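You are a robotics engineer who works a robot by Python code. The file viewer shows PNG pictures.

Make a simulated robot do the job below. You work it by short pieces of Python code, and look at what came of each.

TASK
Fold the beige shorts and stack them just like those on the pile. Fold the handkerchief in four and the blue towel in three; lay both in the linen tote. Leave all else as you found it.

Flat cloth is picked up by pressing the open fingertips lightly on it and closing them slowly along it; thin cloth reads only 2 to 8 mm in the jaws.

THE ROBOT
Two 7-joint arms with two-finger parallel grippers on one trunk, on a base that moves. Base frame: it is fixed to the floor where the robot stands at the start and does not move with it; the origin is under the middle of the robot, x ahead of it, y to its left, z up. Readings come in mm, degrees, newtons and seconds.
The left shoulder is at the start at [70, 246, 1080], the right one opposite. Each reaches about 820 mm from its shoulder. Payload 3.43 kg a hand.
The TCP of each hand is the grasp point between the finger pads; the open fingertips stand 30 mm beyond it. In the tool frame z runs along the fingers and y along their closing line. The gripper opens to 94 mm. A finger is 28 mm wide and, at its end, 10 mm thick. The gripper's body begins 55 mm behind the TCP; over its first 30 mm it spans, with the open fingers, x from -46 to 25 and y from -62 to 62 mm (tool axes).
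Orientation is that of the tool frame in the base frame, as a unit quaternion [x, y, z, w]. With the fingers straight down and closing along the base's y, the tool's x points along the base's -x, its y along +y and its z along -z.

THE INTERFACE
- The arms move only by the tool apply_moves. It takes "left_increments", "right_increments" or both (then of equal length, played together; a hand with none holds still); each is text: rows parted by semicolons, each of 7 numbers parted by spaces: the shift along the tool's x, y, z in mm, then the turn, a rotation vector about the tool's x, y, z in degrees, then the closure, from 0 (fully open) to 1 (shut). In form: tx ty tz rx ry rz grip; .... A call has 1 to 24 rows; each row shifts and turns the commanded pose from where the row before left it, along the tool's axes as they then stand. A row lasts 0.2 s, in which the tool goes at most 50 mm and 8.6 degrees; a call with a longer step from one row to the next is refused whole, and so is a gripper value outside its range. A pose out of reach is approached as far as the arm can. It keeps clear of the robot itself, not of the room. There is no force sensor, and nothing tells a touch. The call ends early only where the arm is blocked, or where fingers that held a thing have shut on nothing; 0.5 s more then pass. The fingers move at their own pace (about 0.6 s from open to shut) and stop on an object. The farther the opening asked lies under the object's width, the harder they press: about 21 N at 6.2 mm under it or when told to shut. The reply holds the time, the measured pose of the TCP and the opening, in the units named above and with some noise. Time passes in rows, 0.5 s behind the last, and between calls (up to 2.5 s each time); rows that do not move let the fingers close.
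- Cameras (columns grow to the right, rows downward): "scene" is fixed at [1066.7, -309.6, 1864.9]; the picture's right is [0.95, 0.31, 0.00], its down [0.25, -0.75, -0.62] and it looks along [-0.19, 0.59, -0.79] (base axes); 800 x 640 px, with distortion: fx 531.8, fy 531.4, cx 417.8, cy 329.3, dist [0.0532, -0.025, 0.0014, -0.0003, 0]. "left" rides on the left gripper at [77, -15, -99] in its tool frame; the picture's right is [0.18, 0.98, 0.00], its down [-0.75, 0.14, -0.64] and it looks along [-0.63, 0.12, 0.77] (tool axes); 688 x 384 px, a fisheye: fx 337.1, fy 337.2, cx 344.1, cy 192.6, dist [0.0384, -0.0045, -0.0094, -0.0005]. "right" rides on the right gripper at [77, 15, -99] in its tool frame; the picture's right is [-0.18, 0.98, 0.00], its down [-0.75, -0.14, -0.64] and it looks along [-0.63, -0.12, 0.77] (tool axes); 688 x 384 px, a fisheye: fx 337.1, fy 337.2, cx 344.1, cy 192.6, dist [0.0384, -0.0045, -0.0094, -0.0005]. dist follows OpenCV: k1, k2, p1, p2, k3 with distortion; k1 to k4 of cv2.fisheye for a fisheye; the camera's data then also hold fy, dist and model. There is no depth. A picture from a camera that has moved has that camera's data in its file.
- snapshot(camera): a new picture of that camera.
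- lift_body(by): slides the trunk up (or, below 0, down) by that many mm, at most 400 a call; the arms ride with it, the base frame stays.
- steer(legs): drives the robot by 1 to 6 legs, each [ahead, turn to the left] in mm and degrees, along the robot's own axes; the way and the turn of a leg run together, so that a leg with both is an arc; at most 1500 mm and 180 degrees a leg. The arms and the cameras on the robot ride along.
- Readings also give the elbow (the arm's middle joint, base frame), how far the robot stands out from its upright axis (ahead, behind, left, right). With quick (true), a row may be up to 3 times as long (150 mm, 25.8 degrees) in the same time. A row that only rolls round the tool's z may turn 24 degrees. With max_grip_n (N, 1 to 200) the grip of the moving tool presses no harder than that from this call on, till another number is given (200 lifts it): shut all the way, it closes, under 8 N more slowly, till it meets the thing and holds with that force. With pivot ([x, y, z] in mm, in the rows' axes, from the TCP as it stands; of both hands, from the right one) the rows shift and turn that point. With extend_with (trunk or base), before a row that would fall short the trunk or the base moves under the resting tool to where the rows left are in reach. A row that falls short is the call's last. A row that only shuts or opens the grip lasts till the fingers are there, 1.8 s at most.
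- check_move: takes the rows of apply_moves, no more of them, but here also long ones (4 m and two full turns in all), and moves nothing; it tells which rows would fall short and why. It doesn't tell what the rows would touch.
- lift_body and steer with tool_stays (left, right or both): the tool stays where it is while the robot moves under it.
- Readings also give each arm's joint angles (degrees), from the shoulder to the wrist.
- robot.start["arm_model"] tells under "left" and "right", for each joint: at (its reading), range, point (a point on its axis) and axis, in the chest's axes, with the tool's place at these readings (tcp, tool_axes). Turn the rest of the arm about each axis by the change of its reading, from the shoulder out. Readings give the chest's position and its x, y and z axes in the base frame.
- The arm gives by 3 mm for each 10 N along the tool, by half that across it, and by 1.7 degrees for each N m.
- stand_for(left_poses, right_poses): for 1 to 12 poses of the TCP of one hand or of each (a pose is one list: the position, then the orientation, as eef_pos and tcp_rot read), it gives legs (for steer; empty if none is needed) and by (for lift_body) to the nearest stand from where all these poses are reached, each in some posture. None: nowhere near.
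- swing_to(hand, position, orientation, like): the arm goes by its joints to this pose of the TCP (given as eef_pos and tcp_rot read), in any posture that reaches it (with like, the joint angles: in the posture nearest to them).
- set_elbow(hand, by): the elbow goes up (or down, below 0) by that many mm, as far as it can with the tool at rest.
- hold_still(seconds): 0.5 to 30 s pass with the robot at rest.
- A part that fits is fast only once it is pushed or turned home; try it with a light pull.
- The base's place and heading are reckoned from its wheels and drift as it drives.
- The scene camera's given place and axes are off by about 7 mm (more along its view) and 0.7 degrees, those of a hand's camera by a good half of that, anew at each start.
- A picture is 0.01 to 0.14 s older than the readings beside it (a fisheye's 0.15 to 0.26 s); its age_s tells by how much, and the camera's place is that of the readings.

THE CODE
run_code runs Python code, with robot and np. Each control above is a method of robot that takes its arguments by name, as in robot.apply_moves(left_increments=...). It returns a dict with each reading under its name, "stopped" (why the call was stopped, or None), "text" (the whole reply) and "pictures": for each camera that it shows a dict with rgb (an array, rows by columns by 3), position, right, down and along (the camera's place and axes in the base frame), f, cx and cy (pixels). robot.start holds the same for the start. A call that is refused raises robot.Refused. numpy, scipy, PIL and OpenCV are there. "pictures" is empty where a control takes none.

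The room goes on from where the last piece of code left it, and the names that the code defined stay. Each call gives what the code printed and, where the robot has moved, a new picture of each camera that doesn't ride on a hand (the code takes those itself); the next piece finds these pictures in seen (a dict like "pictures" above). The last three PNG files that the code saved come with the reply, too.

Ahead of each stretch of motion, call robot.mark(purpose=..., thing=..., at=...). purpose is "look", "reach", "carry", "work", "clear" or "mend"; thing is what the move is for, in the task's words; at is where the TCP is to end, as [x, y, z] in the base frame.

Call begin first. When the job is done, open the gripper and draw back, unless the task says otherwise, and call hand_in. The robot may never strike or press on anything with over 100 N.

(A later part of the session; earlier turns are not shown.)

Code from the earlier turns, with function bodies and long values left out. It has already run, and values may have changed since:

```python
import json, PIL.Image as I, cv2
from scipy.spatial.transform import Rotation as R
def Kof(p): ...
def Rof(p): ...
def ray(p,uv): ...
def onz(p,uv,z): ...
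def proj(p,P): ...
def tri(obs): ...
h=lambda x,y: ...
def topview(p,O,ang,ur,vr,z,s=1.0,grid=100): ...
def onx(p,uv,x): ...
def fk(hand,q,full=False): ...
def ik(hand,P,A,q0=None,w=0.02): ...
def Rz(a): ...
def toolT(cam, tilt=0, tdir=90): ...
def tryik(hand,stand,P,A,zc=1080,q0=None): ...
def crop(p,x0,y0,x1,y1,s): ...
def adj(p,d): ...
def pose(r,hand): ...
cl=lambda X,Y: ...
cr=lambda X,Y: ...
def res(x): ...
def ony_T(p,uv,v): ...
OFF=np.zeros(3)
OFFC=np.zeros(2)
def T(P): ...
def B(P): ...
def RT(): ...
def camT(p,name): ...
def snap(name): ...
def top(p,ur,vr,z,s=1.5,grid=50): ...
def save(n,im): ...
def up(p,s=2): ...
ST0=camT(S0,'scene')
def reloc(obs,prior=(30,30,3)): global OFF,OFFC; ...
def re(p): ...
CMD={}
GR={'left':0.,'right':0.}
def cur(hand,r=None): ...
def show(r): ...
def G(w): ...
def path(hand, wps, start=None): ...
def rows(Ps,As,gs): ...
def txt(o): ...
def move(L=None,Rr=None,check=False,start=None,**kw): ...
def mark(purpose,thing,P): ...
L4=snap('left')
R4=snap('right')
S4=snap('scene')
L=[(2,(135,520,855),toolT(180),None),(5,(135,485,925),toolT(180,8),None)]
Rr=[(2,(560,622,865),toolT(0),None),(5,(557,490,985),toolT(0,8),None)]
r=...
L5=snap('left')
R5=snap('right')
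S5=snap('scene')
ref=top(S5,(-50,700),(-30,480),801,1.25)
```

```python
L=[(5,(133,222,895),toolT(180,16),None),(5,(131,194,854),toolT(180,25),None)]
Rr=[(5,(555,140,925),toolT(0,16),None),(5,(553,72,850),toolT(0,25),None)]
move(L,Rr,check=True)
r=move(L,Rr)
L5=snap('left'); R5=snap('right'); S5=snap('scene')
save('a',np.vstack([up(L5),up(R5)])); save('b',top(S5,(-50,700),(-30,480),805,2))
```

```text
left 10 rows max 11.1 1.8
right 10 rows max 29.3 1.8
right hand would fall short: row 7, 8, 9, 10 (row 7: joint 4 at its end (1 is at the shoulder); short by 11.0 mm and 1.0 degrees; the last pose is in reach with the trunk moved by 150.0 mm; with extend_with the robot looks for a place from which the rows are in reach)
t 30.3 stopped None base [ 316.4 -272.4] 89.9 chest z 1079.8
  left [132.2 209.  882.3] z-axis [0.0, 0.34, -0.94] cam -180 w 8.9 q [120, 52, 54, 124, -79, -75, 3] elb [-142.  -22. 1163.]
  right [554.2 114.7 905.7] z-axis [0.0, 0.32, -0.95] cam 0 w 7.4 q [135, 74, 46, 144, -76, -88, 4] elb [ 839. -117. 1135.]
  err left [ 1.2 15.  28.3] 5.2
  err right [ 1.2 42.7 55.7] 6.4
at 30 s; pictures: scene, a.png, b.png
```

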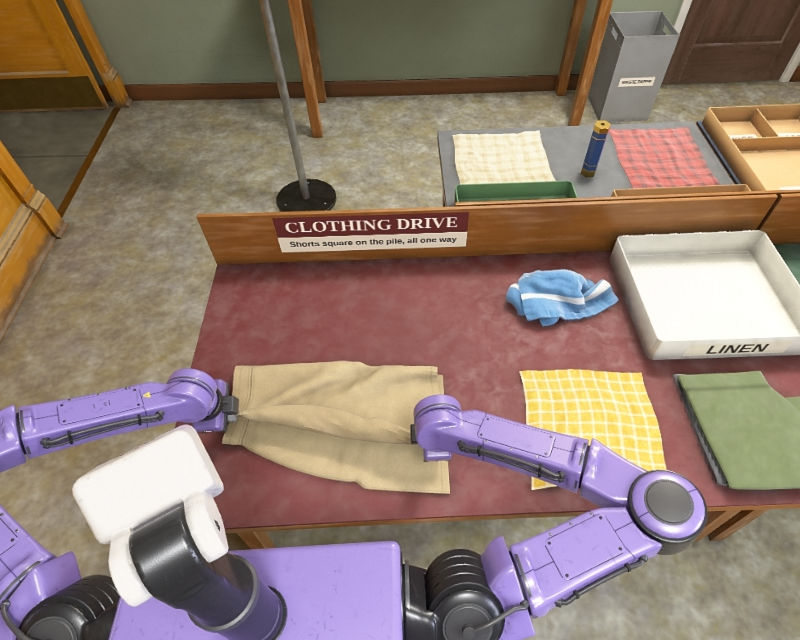

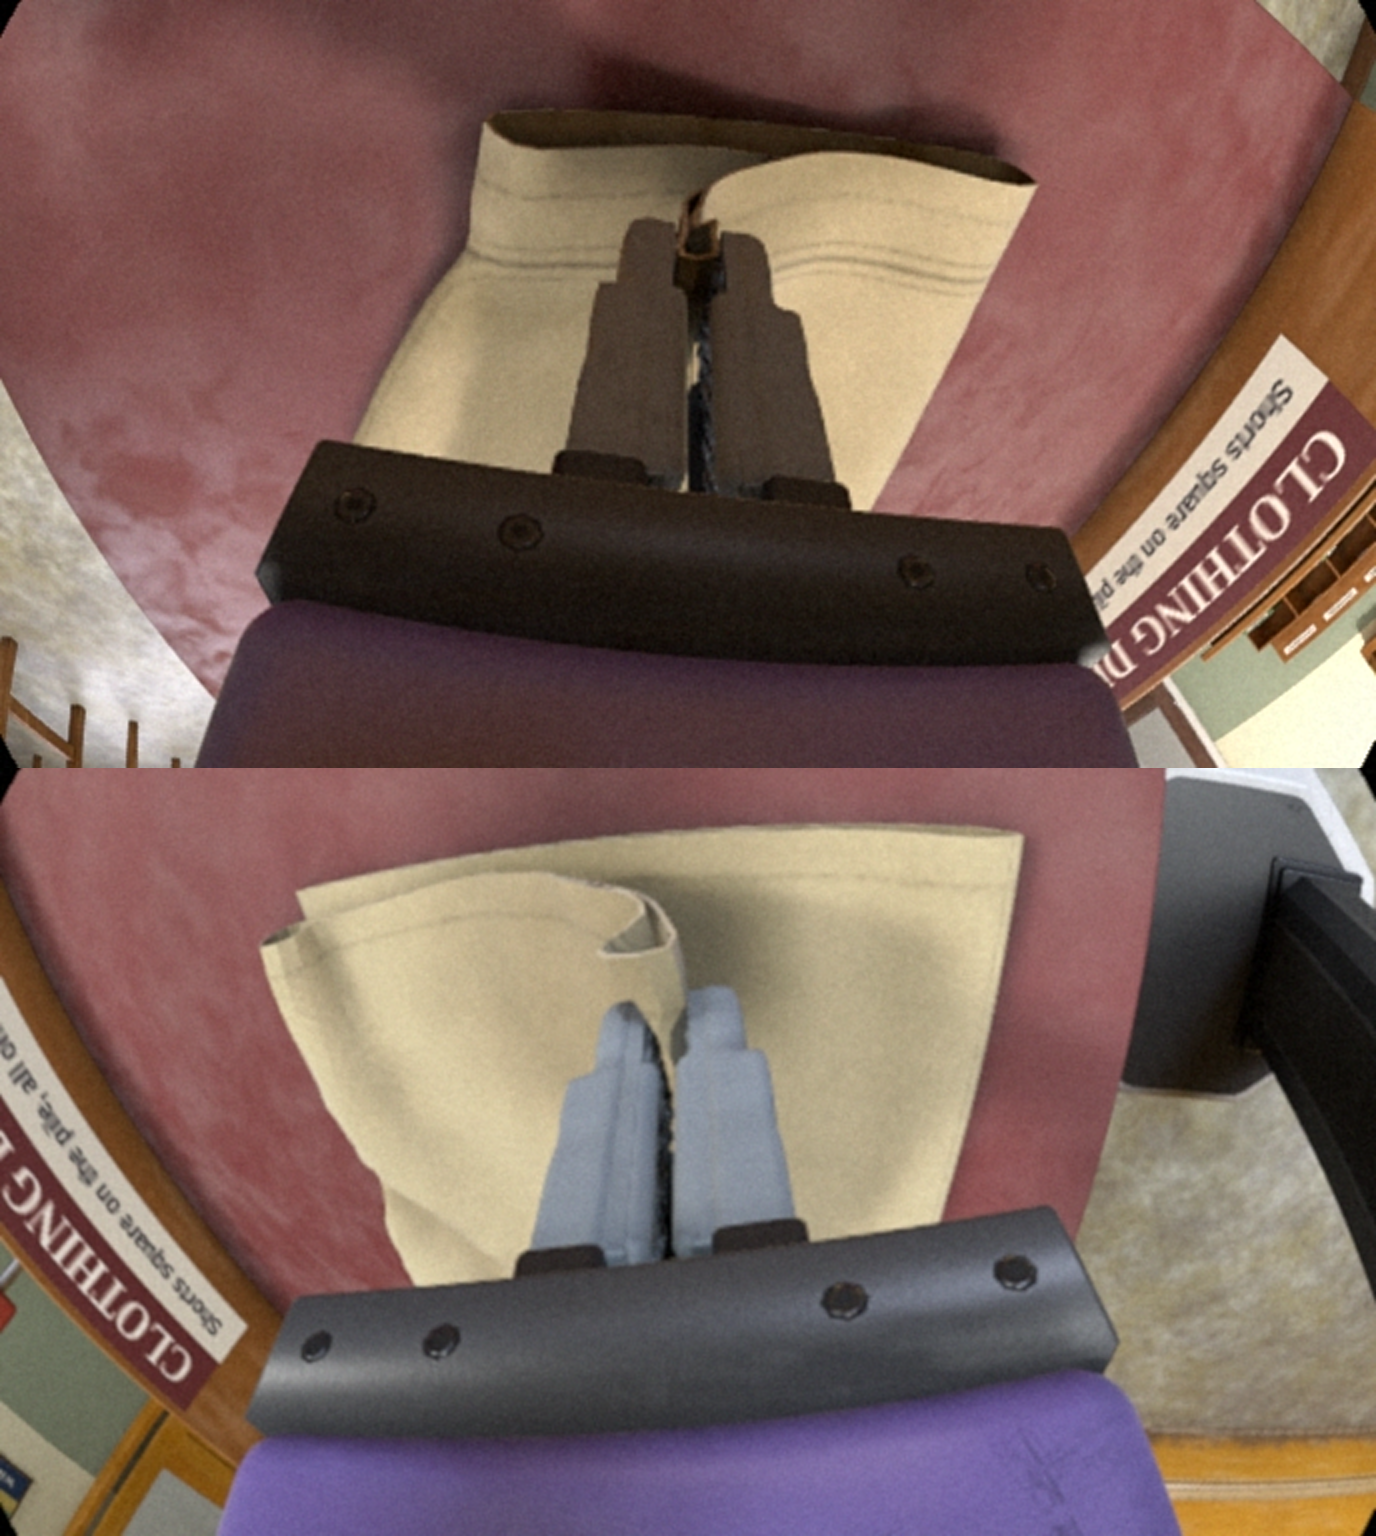

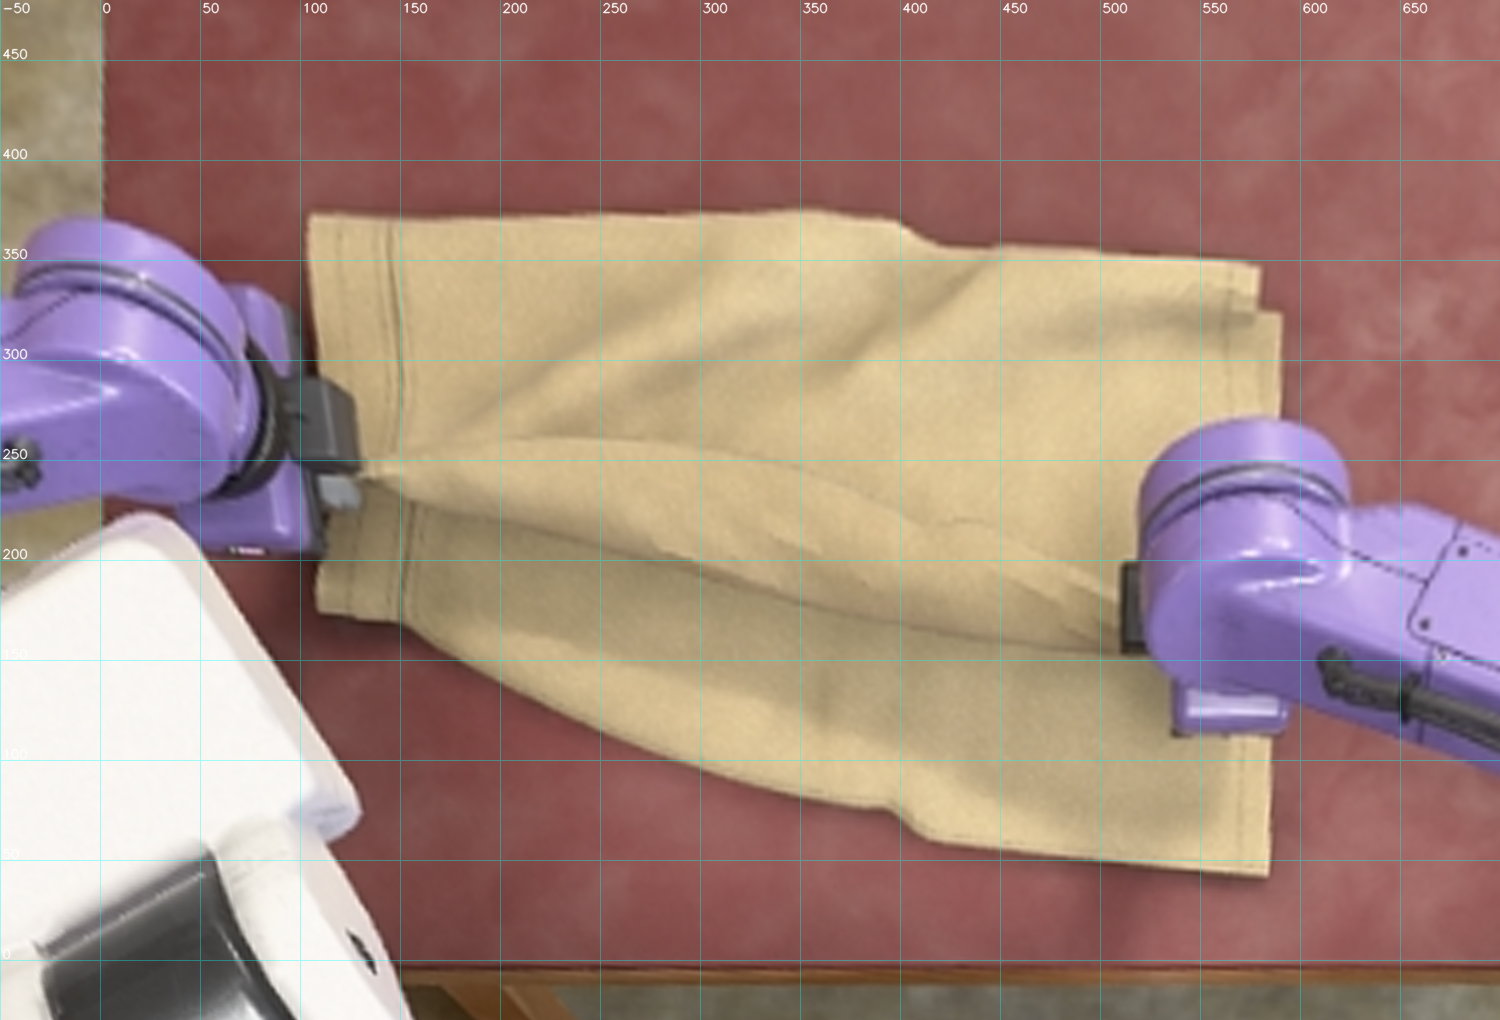

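```python
def move(L=None,Rr=None,check=False,start=None,force=False,**kw):
    a={}; ends={}
    for hand,w in(('left',L),('right',Rr)):
        if w is None: continue
        st=(start or {}).get(hand) if isinstance(start,dict) or start is None else CMD[hand]
        Ps,As,gs=path(hand,w,st); o=rows(Ps,As,gs); ends[hand]=(Ps[-1],As[-1],gs[-1]); a[hand+'_increments']=txt(o)
        if check: print(hand,len(o),'rows max',np.linalg.norm(o[:,:3],axis=1).max().round(1),np.linalg.norm(o[:,3:6],axis=1).max().round(1))
    c=robot.check_move(**a)['text']
    if check: print(c); return
    if 'every row is in reach' not in c and not force: raise RuntimeError(c)
    r=robot.apply_moves(**a,**kw)
    for hand,e in ends.items(): GR[hand]=e[2]; CMD[hand]=e[:2]
    show(r)
    for hand,e in ends.items():
        p,A=cur(hand); print('  err',hand,p-e[0],np.degrees(R.from_matrix(A@e[1].T).magnitude()).round(1))
    return r
L=[(5,(130,197,854),toolT(180,15),None)]
Rr=[(5,(556,80,851),toolT(0,0),None)]
r=move(L,Rr)
L5=snap('left'); R5=snap('right'); S5=snap('scene')
save('a',np.vstack([up(L5),up(R5)])); save('b',top(S5,(-50,700),(-30,480),805,2))
```

```text
t 31.9 stopped None base [ 316.5 -272.5] 89.9 chest z 1079.9
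  left [130.3 196.7 854.2] z-axis [-0.0, 0.26, -0.97] cam -180 w 8.6 q [117, 52, 54, 123, -78, -75, 2] elb [-140.  -15. 1154.]
  right [555.7  80.6 850.7] z-axis [-0.0, 0.0, -1.0] cam 0 w 7.4 q [129, 69, 42, 138, -64, -86, -2] elb [ 828.  -91. 1140.]
  err left [ 0.3 -0.3  0.2] 0.1
  err right [-0.3  0.6 -0.3] 0.2
at 32 s; pictures: scene, a.png, b.png
```

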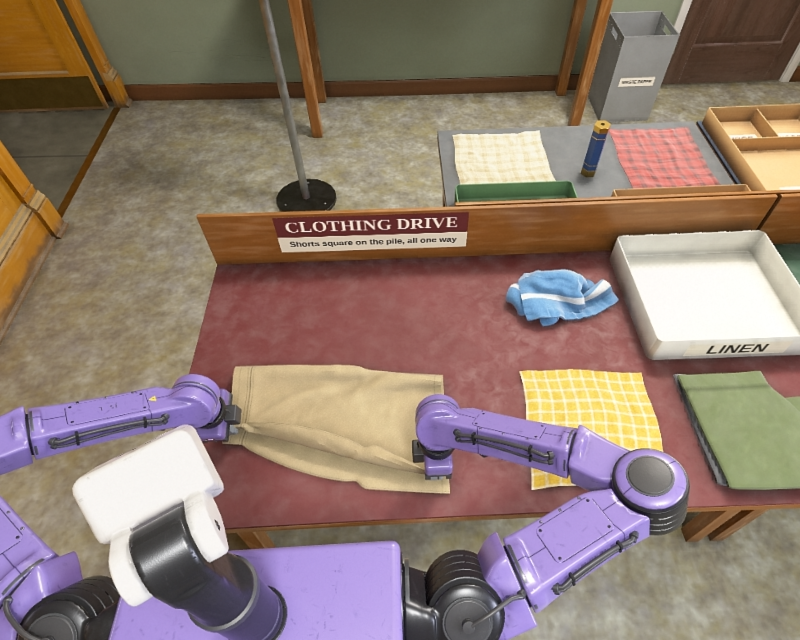

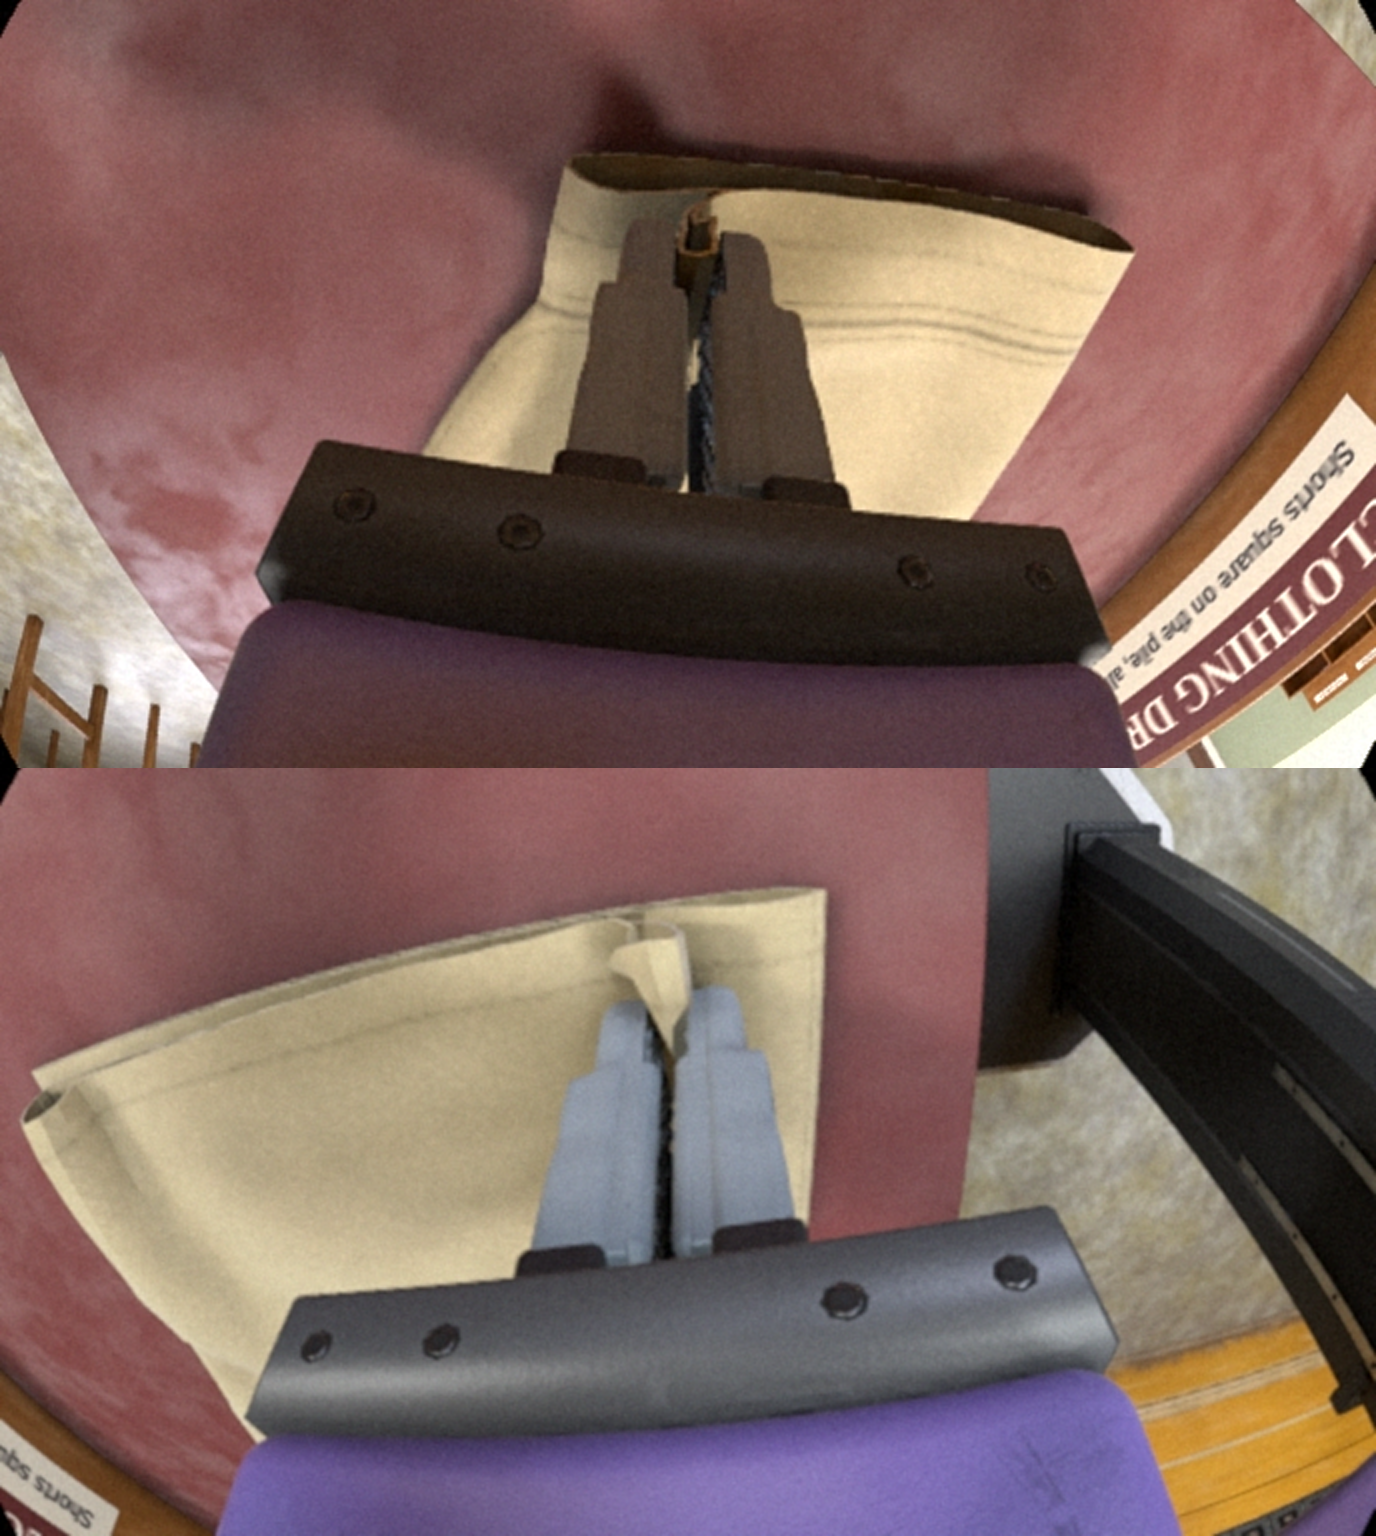

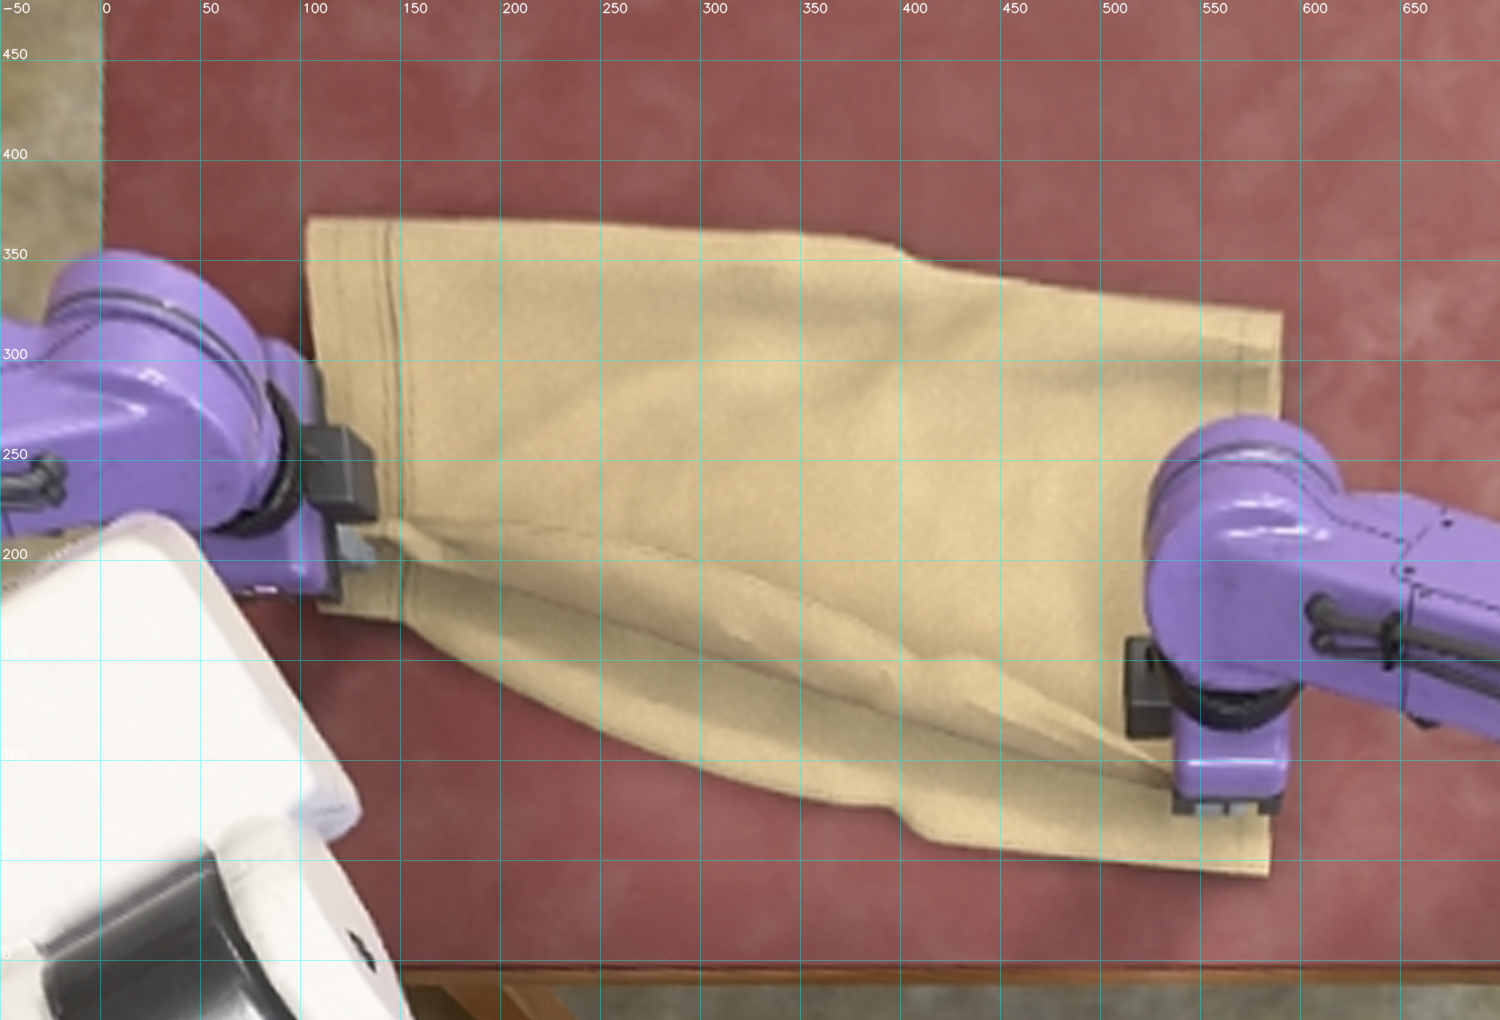

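```python
mark('clear','beige shorts',(556,55,849))
L=[(4,(130,174,854),toolT(180,0),55)]
Rr=[(4,(556,56,849),toolT(0,-3),55)]
r=move(L,Rr)
L5=snap('left'); R5=snap('right'); S5=snap('scene')
save('a',np.vstack([up(L5),up(R5)])); save('b',top(S5,(-50,700),(-30,480),805,2))
```

```text
t 33.2 stopped None base [ 316.5 -272.6] 89.9 chest z 1080.7
  left [129.9 174.1 853.9] z-axis [0.0, -0.0, -1.0] cam -180 w 54.7 q [117, 49, 54, 117, -57, -82, -6] elb [-130.   -5. 1159.]
  right [556.   55.6 848.8] z-axis [0.0, -0.05, -1.0] cam 0 w 55.4 q [128, 71, 42, 141, -63, -89, 0] elb [ 834. -100. 1132.]
  err left [-0.1  0.1 -0.1] 0.1
  err right [ 0.  -0.4 -0.2] 0.4
at 33 s; pictures: scene, a.png, b.png
```

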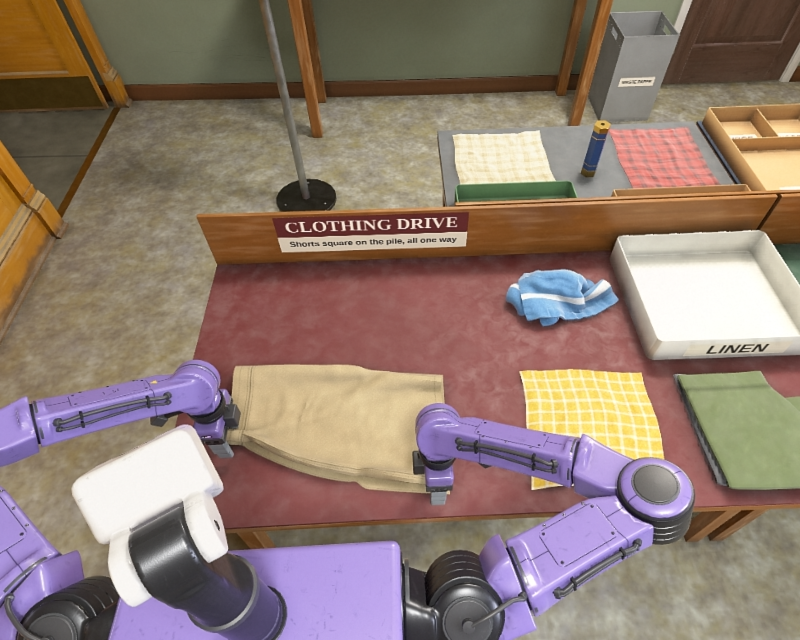

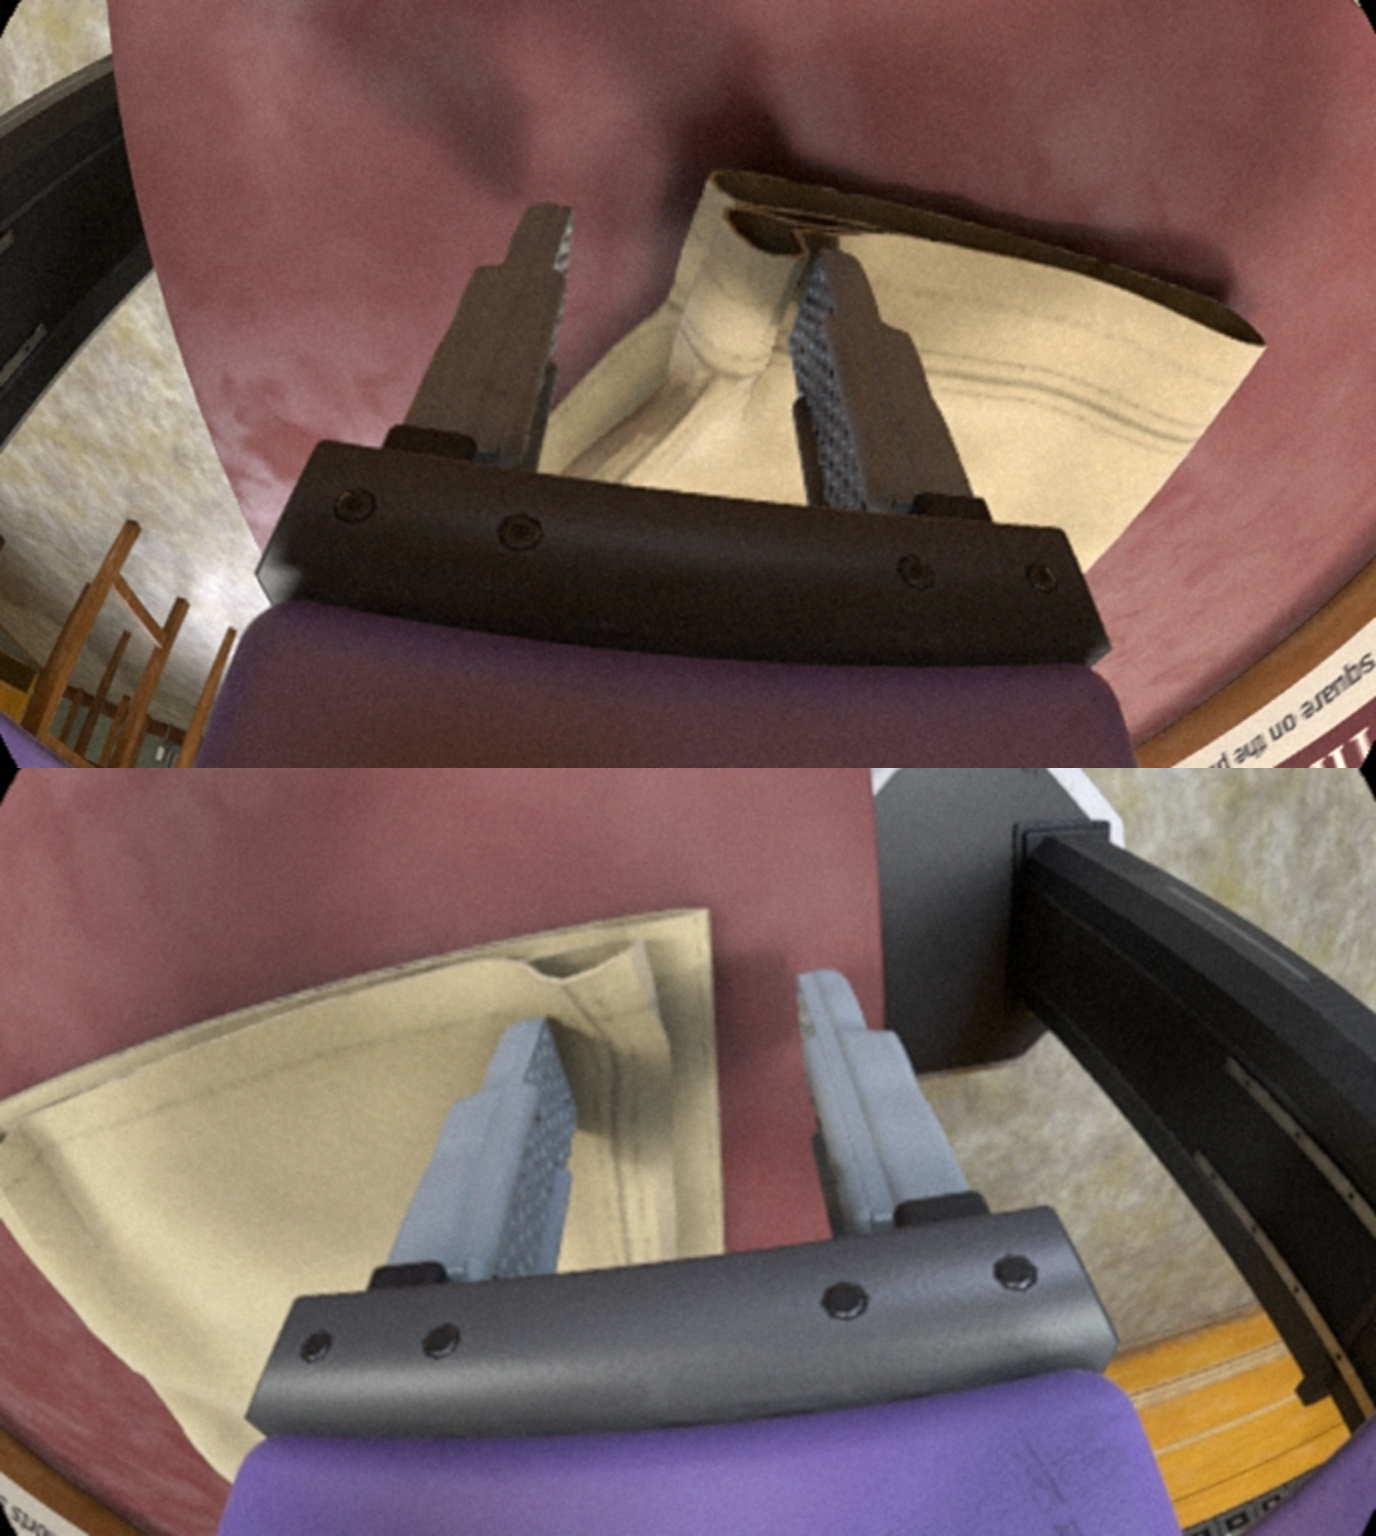

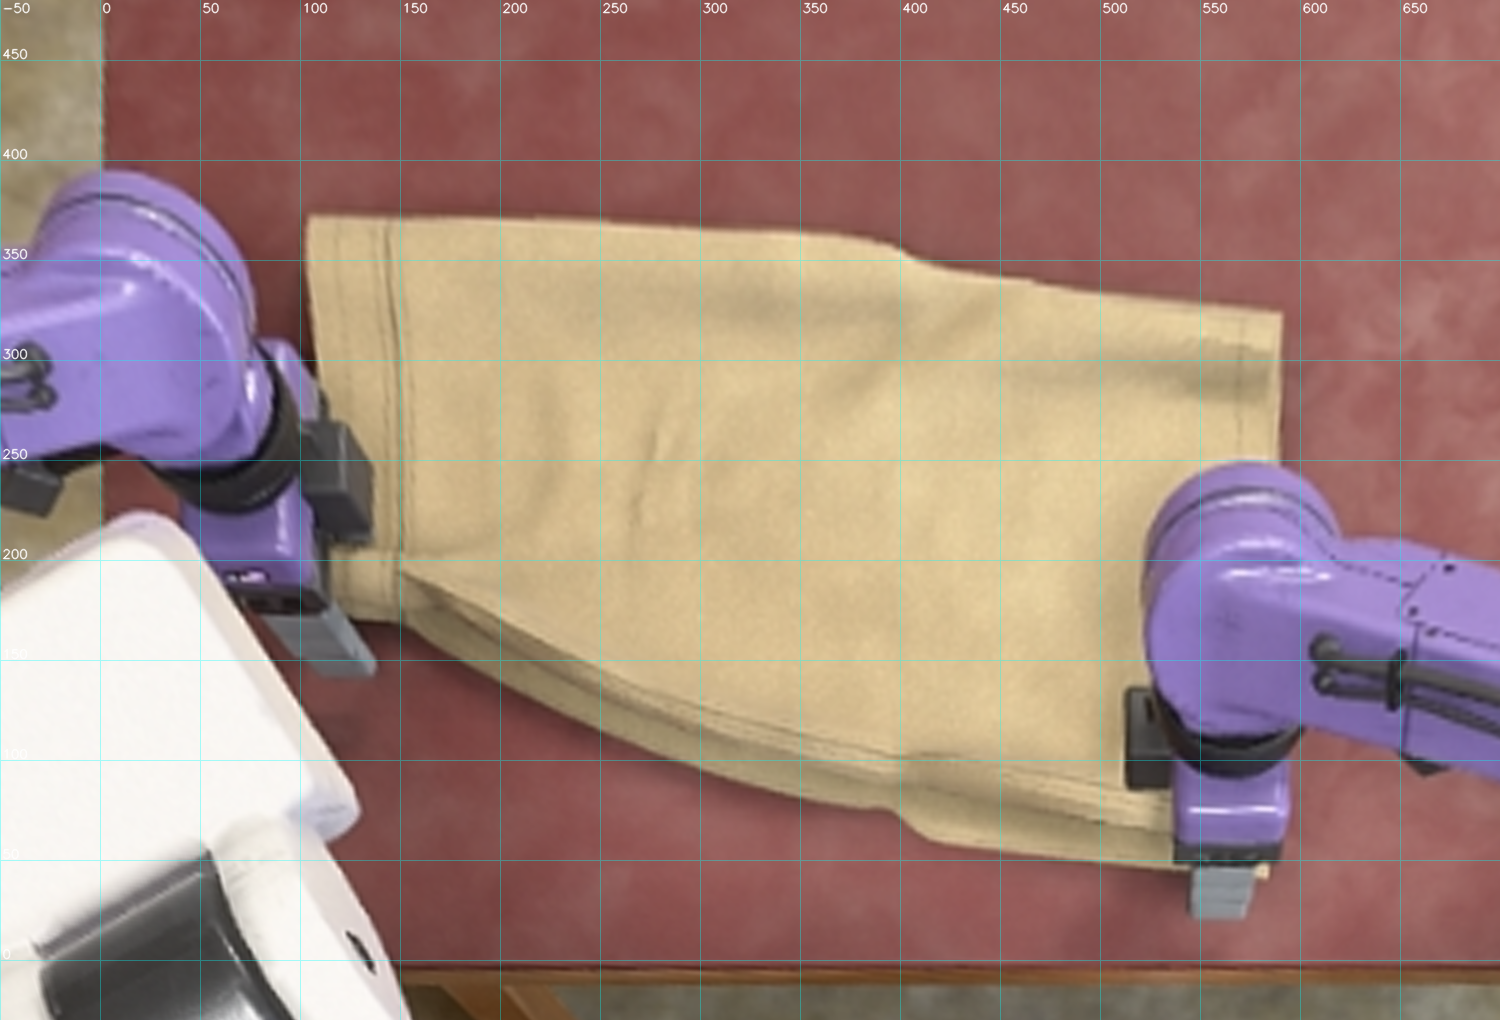

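```python
LOG=[]
_snap=snap
def snap(name):
    p=_snap(name); p['OFF']=(OFF.copy(),OFFC.copy()); LOG.append(p); return p
def look(ur=None,vr=None,z=805,s=2):
    global Lc,Rc,Sc
    Lc=snap('left'); Rc=snap('right'); Sc=snap('scene')
    save('a',np.vstack([up(Lc),up(Rc)]))
    if ur: save('b',top(Sc,ur,vr,z,s))
mark('clear','beige shorts',(140,200,950))
L=[(2,(130,150,854),None,None),(2,(130,140,885),toolT(170),70),(6,(130,220,960),toolT(125,5,0),85)]
Rr=[(2,(552,62,885),toolT(0),60),(8,(400,110,950),toolT(-55,5,0),85)]
r=move(L,Rr)
look((-50,700),(-30,480))
```

```text
t 36.2 stopped None base [ 316.5 -272.6] 89.9 chest z 1079.8
  left [129.8 219.8 959.4] z-axis [0.09, 0.0, -1.0] cam 125 w 85.9 q [118, 50, 68, 106, -40, -98, -64] elb [-131.  -10. 1167.]
  right [399.5 110.5 949.5] z-axis [0.09, -0.0, -1.0] cam -55 w 85.4 q [139, 25, 54, 120, -32, -81, 61] elb [ 667.   -8. 1274.]
  err left [-0.2 -0.2 -0.6] 0.1
  err right [-0.5  0.5 -0.5] 0.2
at 36 s; pictures: scene, a.png, b.png
```

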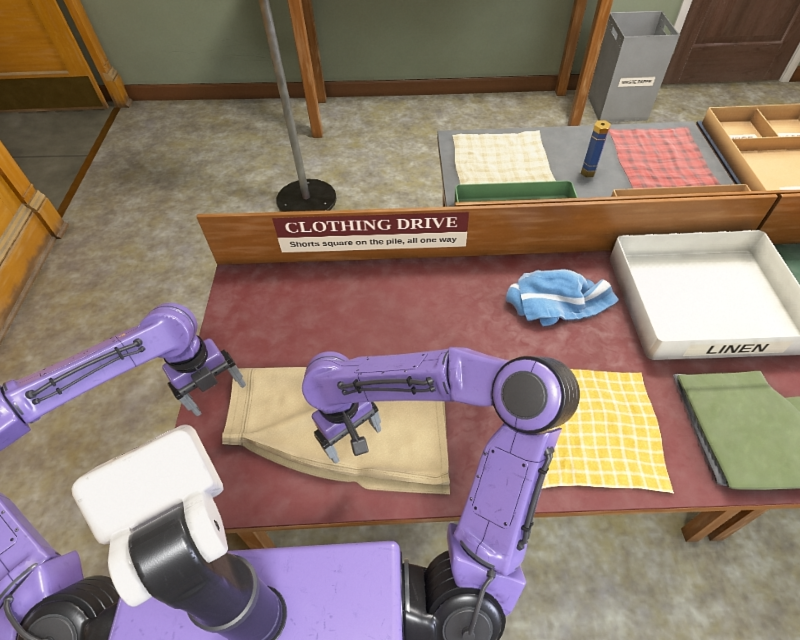

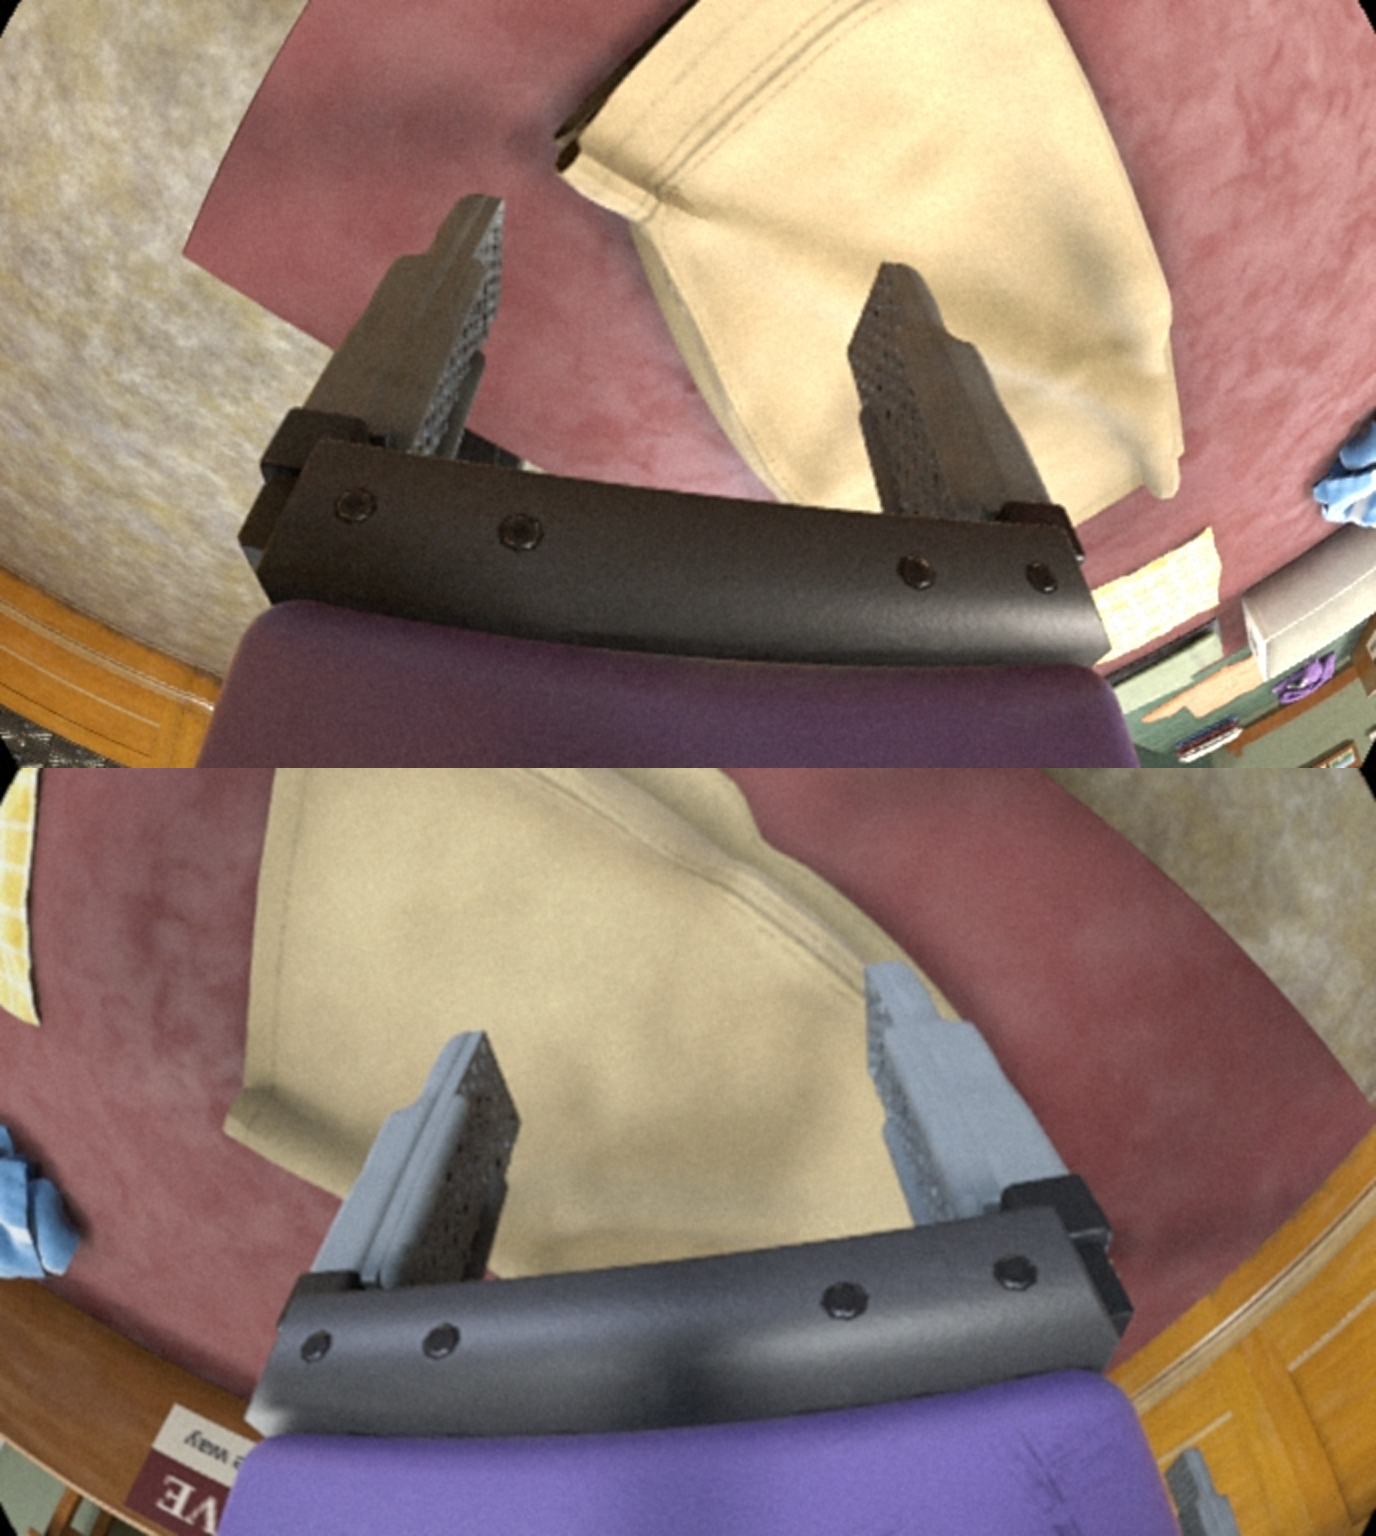

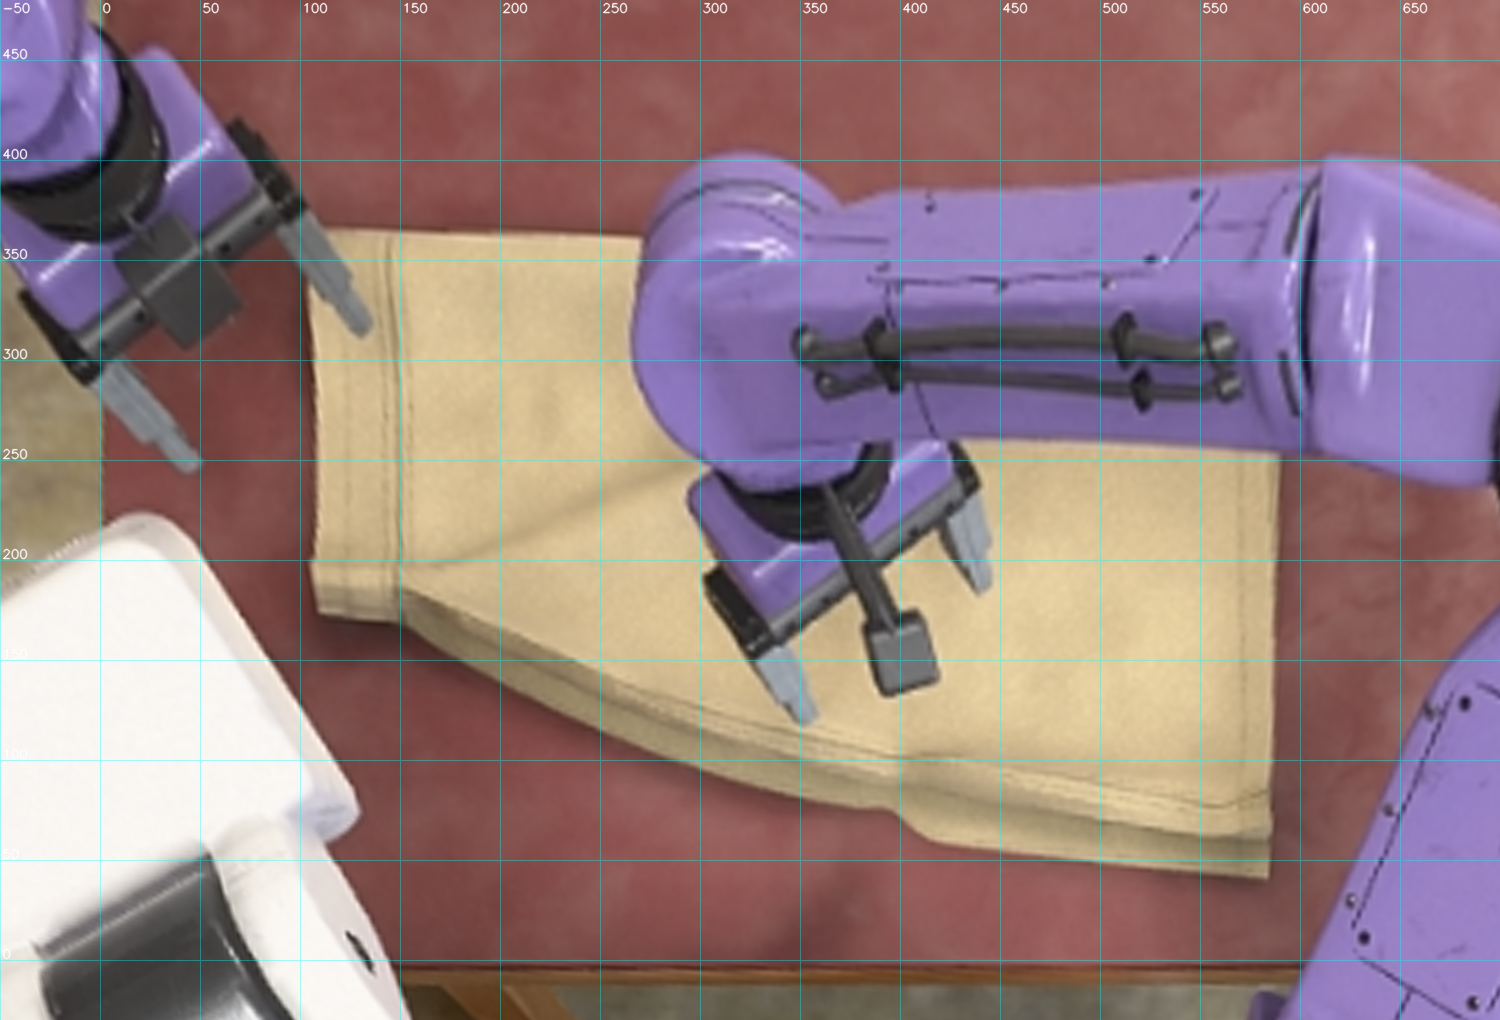

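```python
save('a',cv2.rotate(crop(Lc,540,250,688,384,9),cv2.ROTATE_180))
save('b',np.hstack([top(Lc,(50,300),(120,400),808,3),top(Sc,(50,300),(120,400),808,3)]))
print(tri([(Lc,h(557,168)),(Sc,proj(Sc,(106,197,805))[0])]), tri([(Lc,h(186,254)),(ST0,h(297,1066))]),tri([(Lc,h(186,254)),(Rc,h(1374,1107-768))]))
```

```text
(array([115.4, 181.3, 833.9]), [1.7, 1.7]) (array([ -2.7,   1.5, 790.3]), [0.4, 0.4]) (array([ -3.6,  -1.2, 787.2]), [0.5, 0.5])
at 36 s; pictures: a.png, b.png
```

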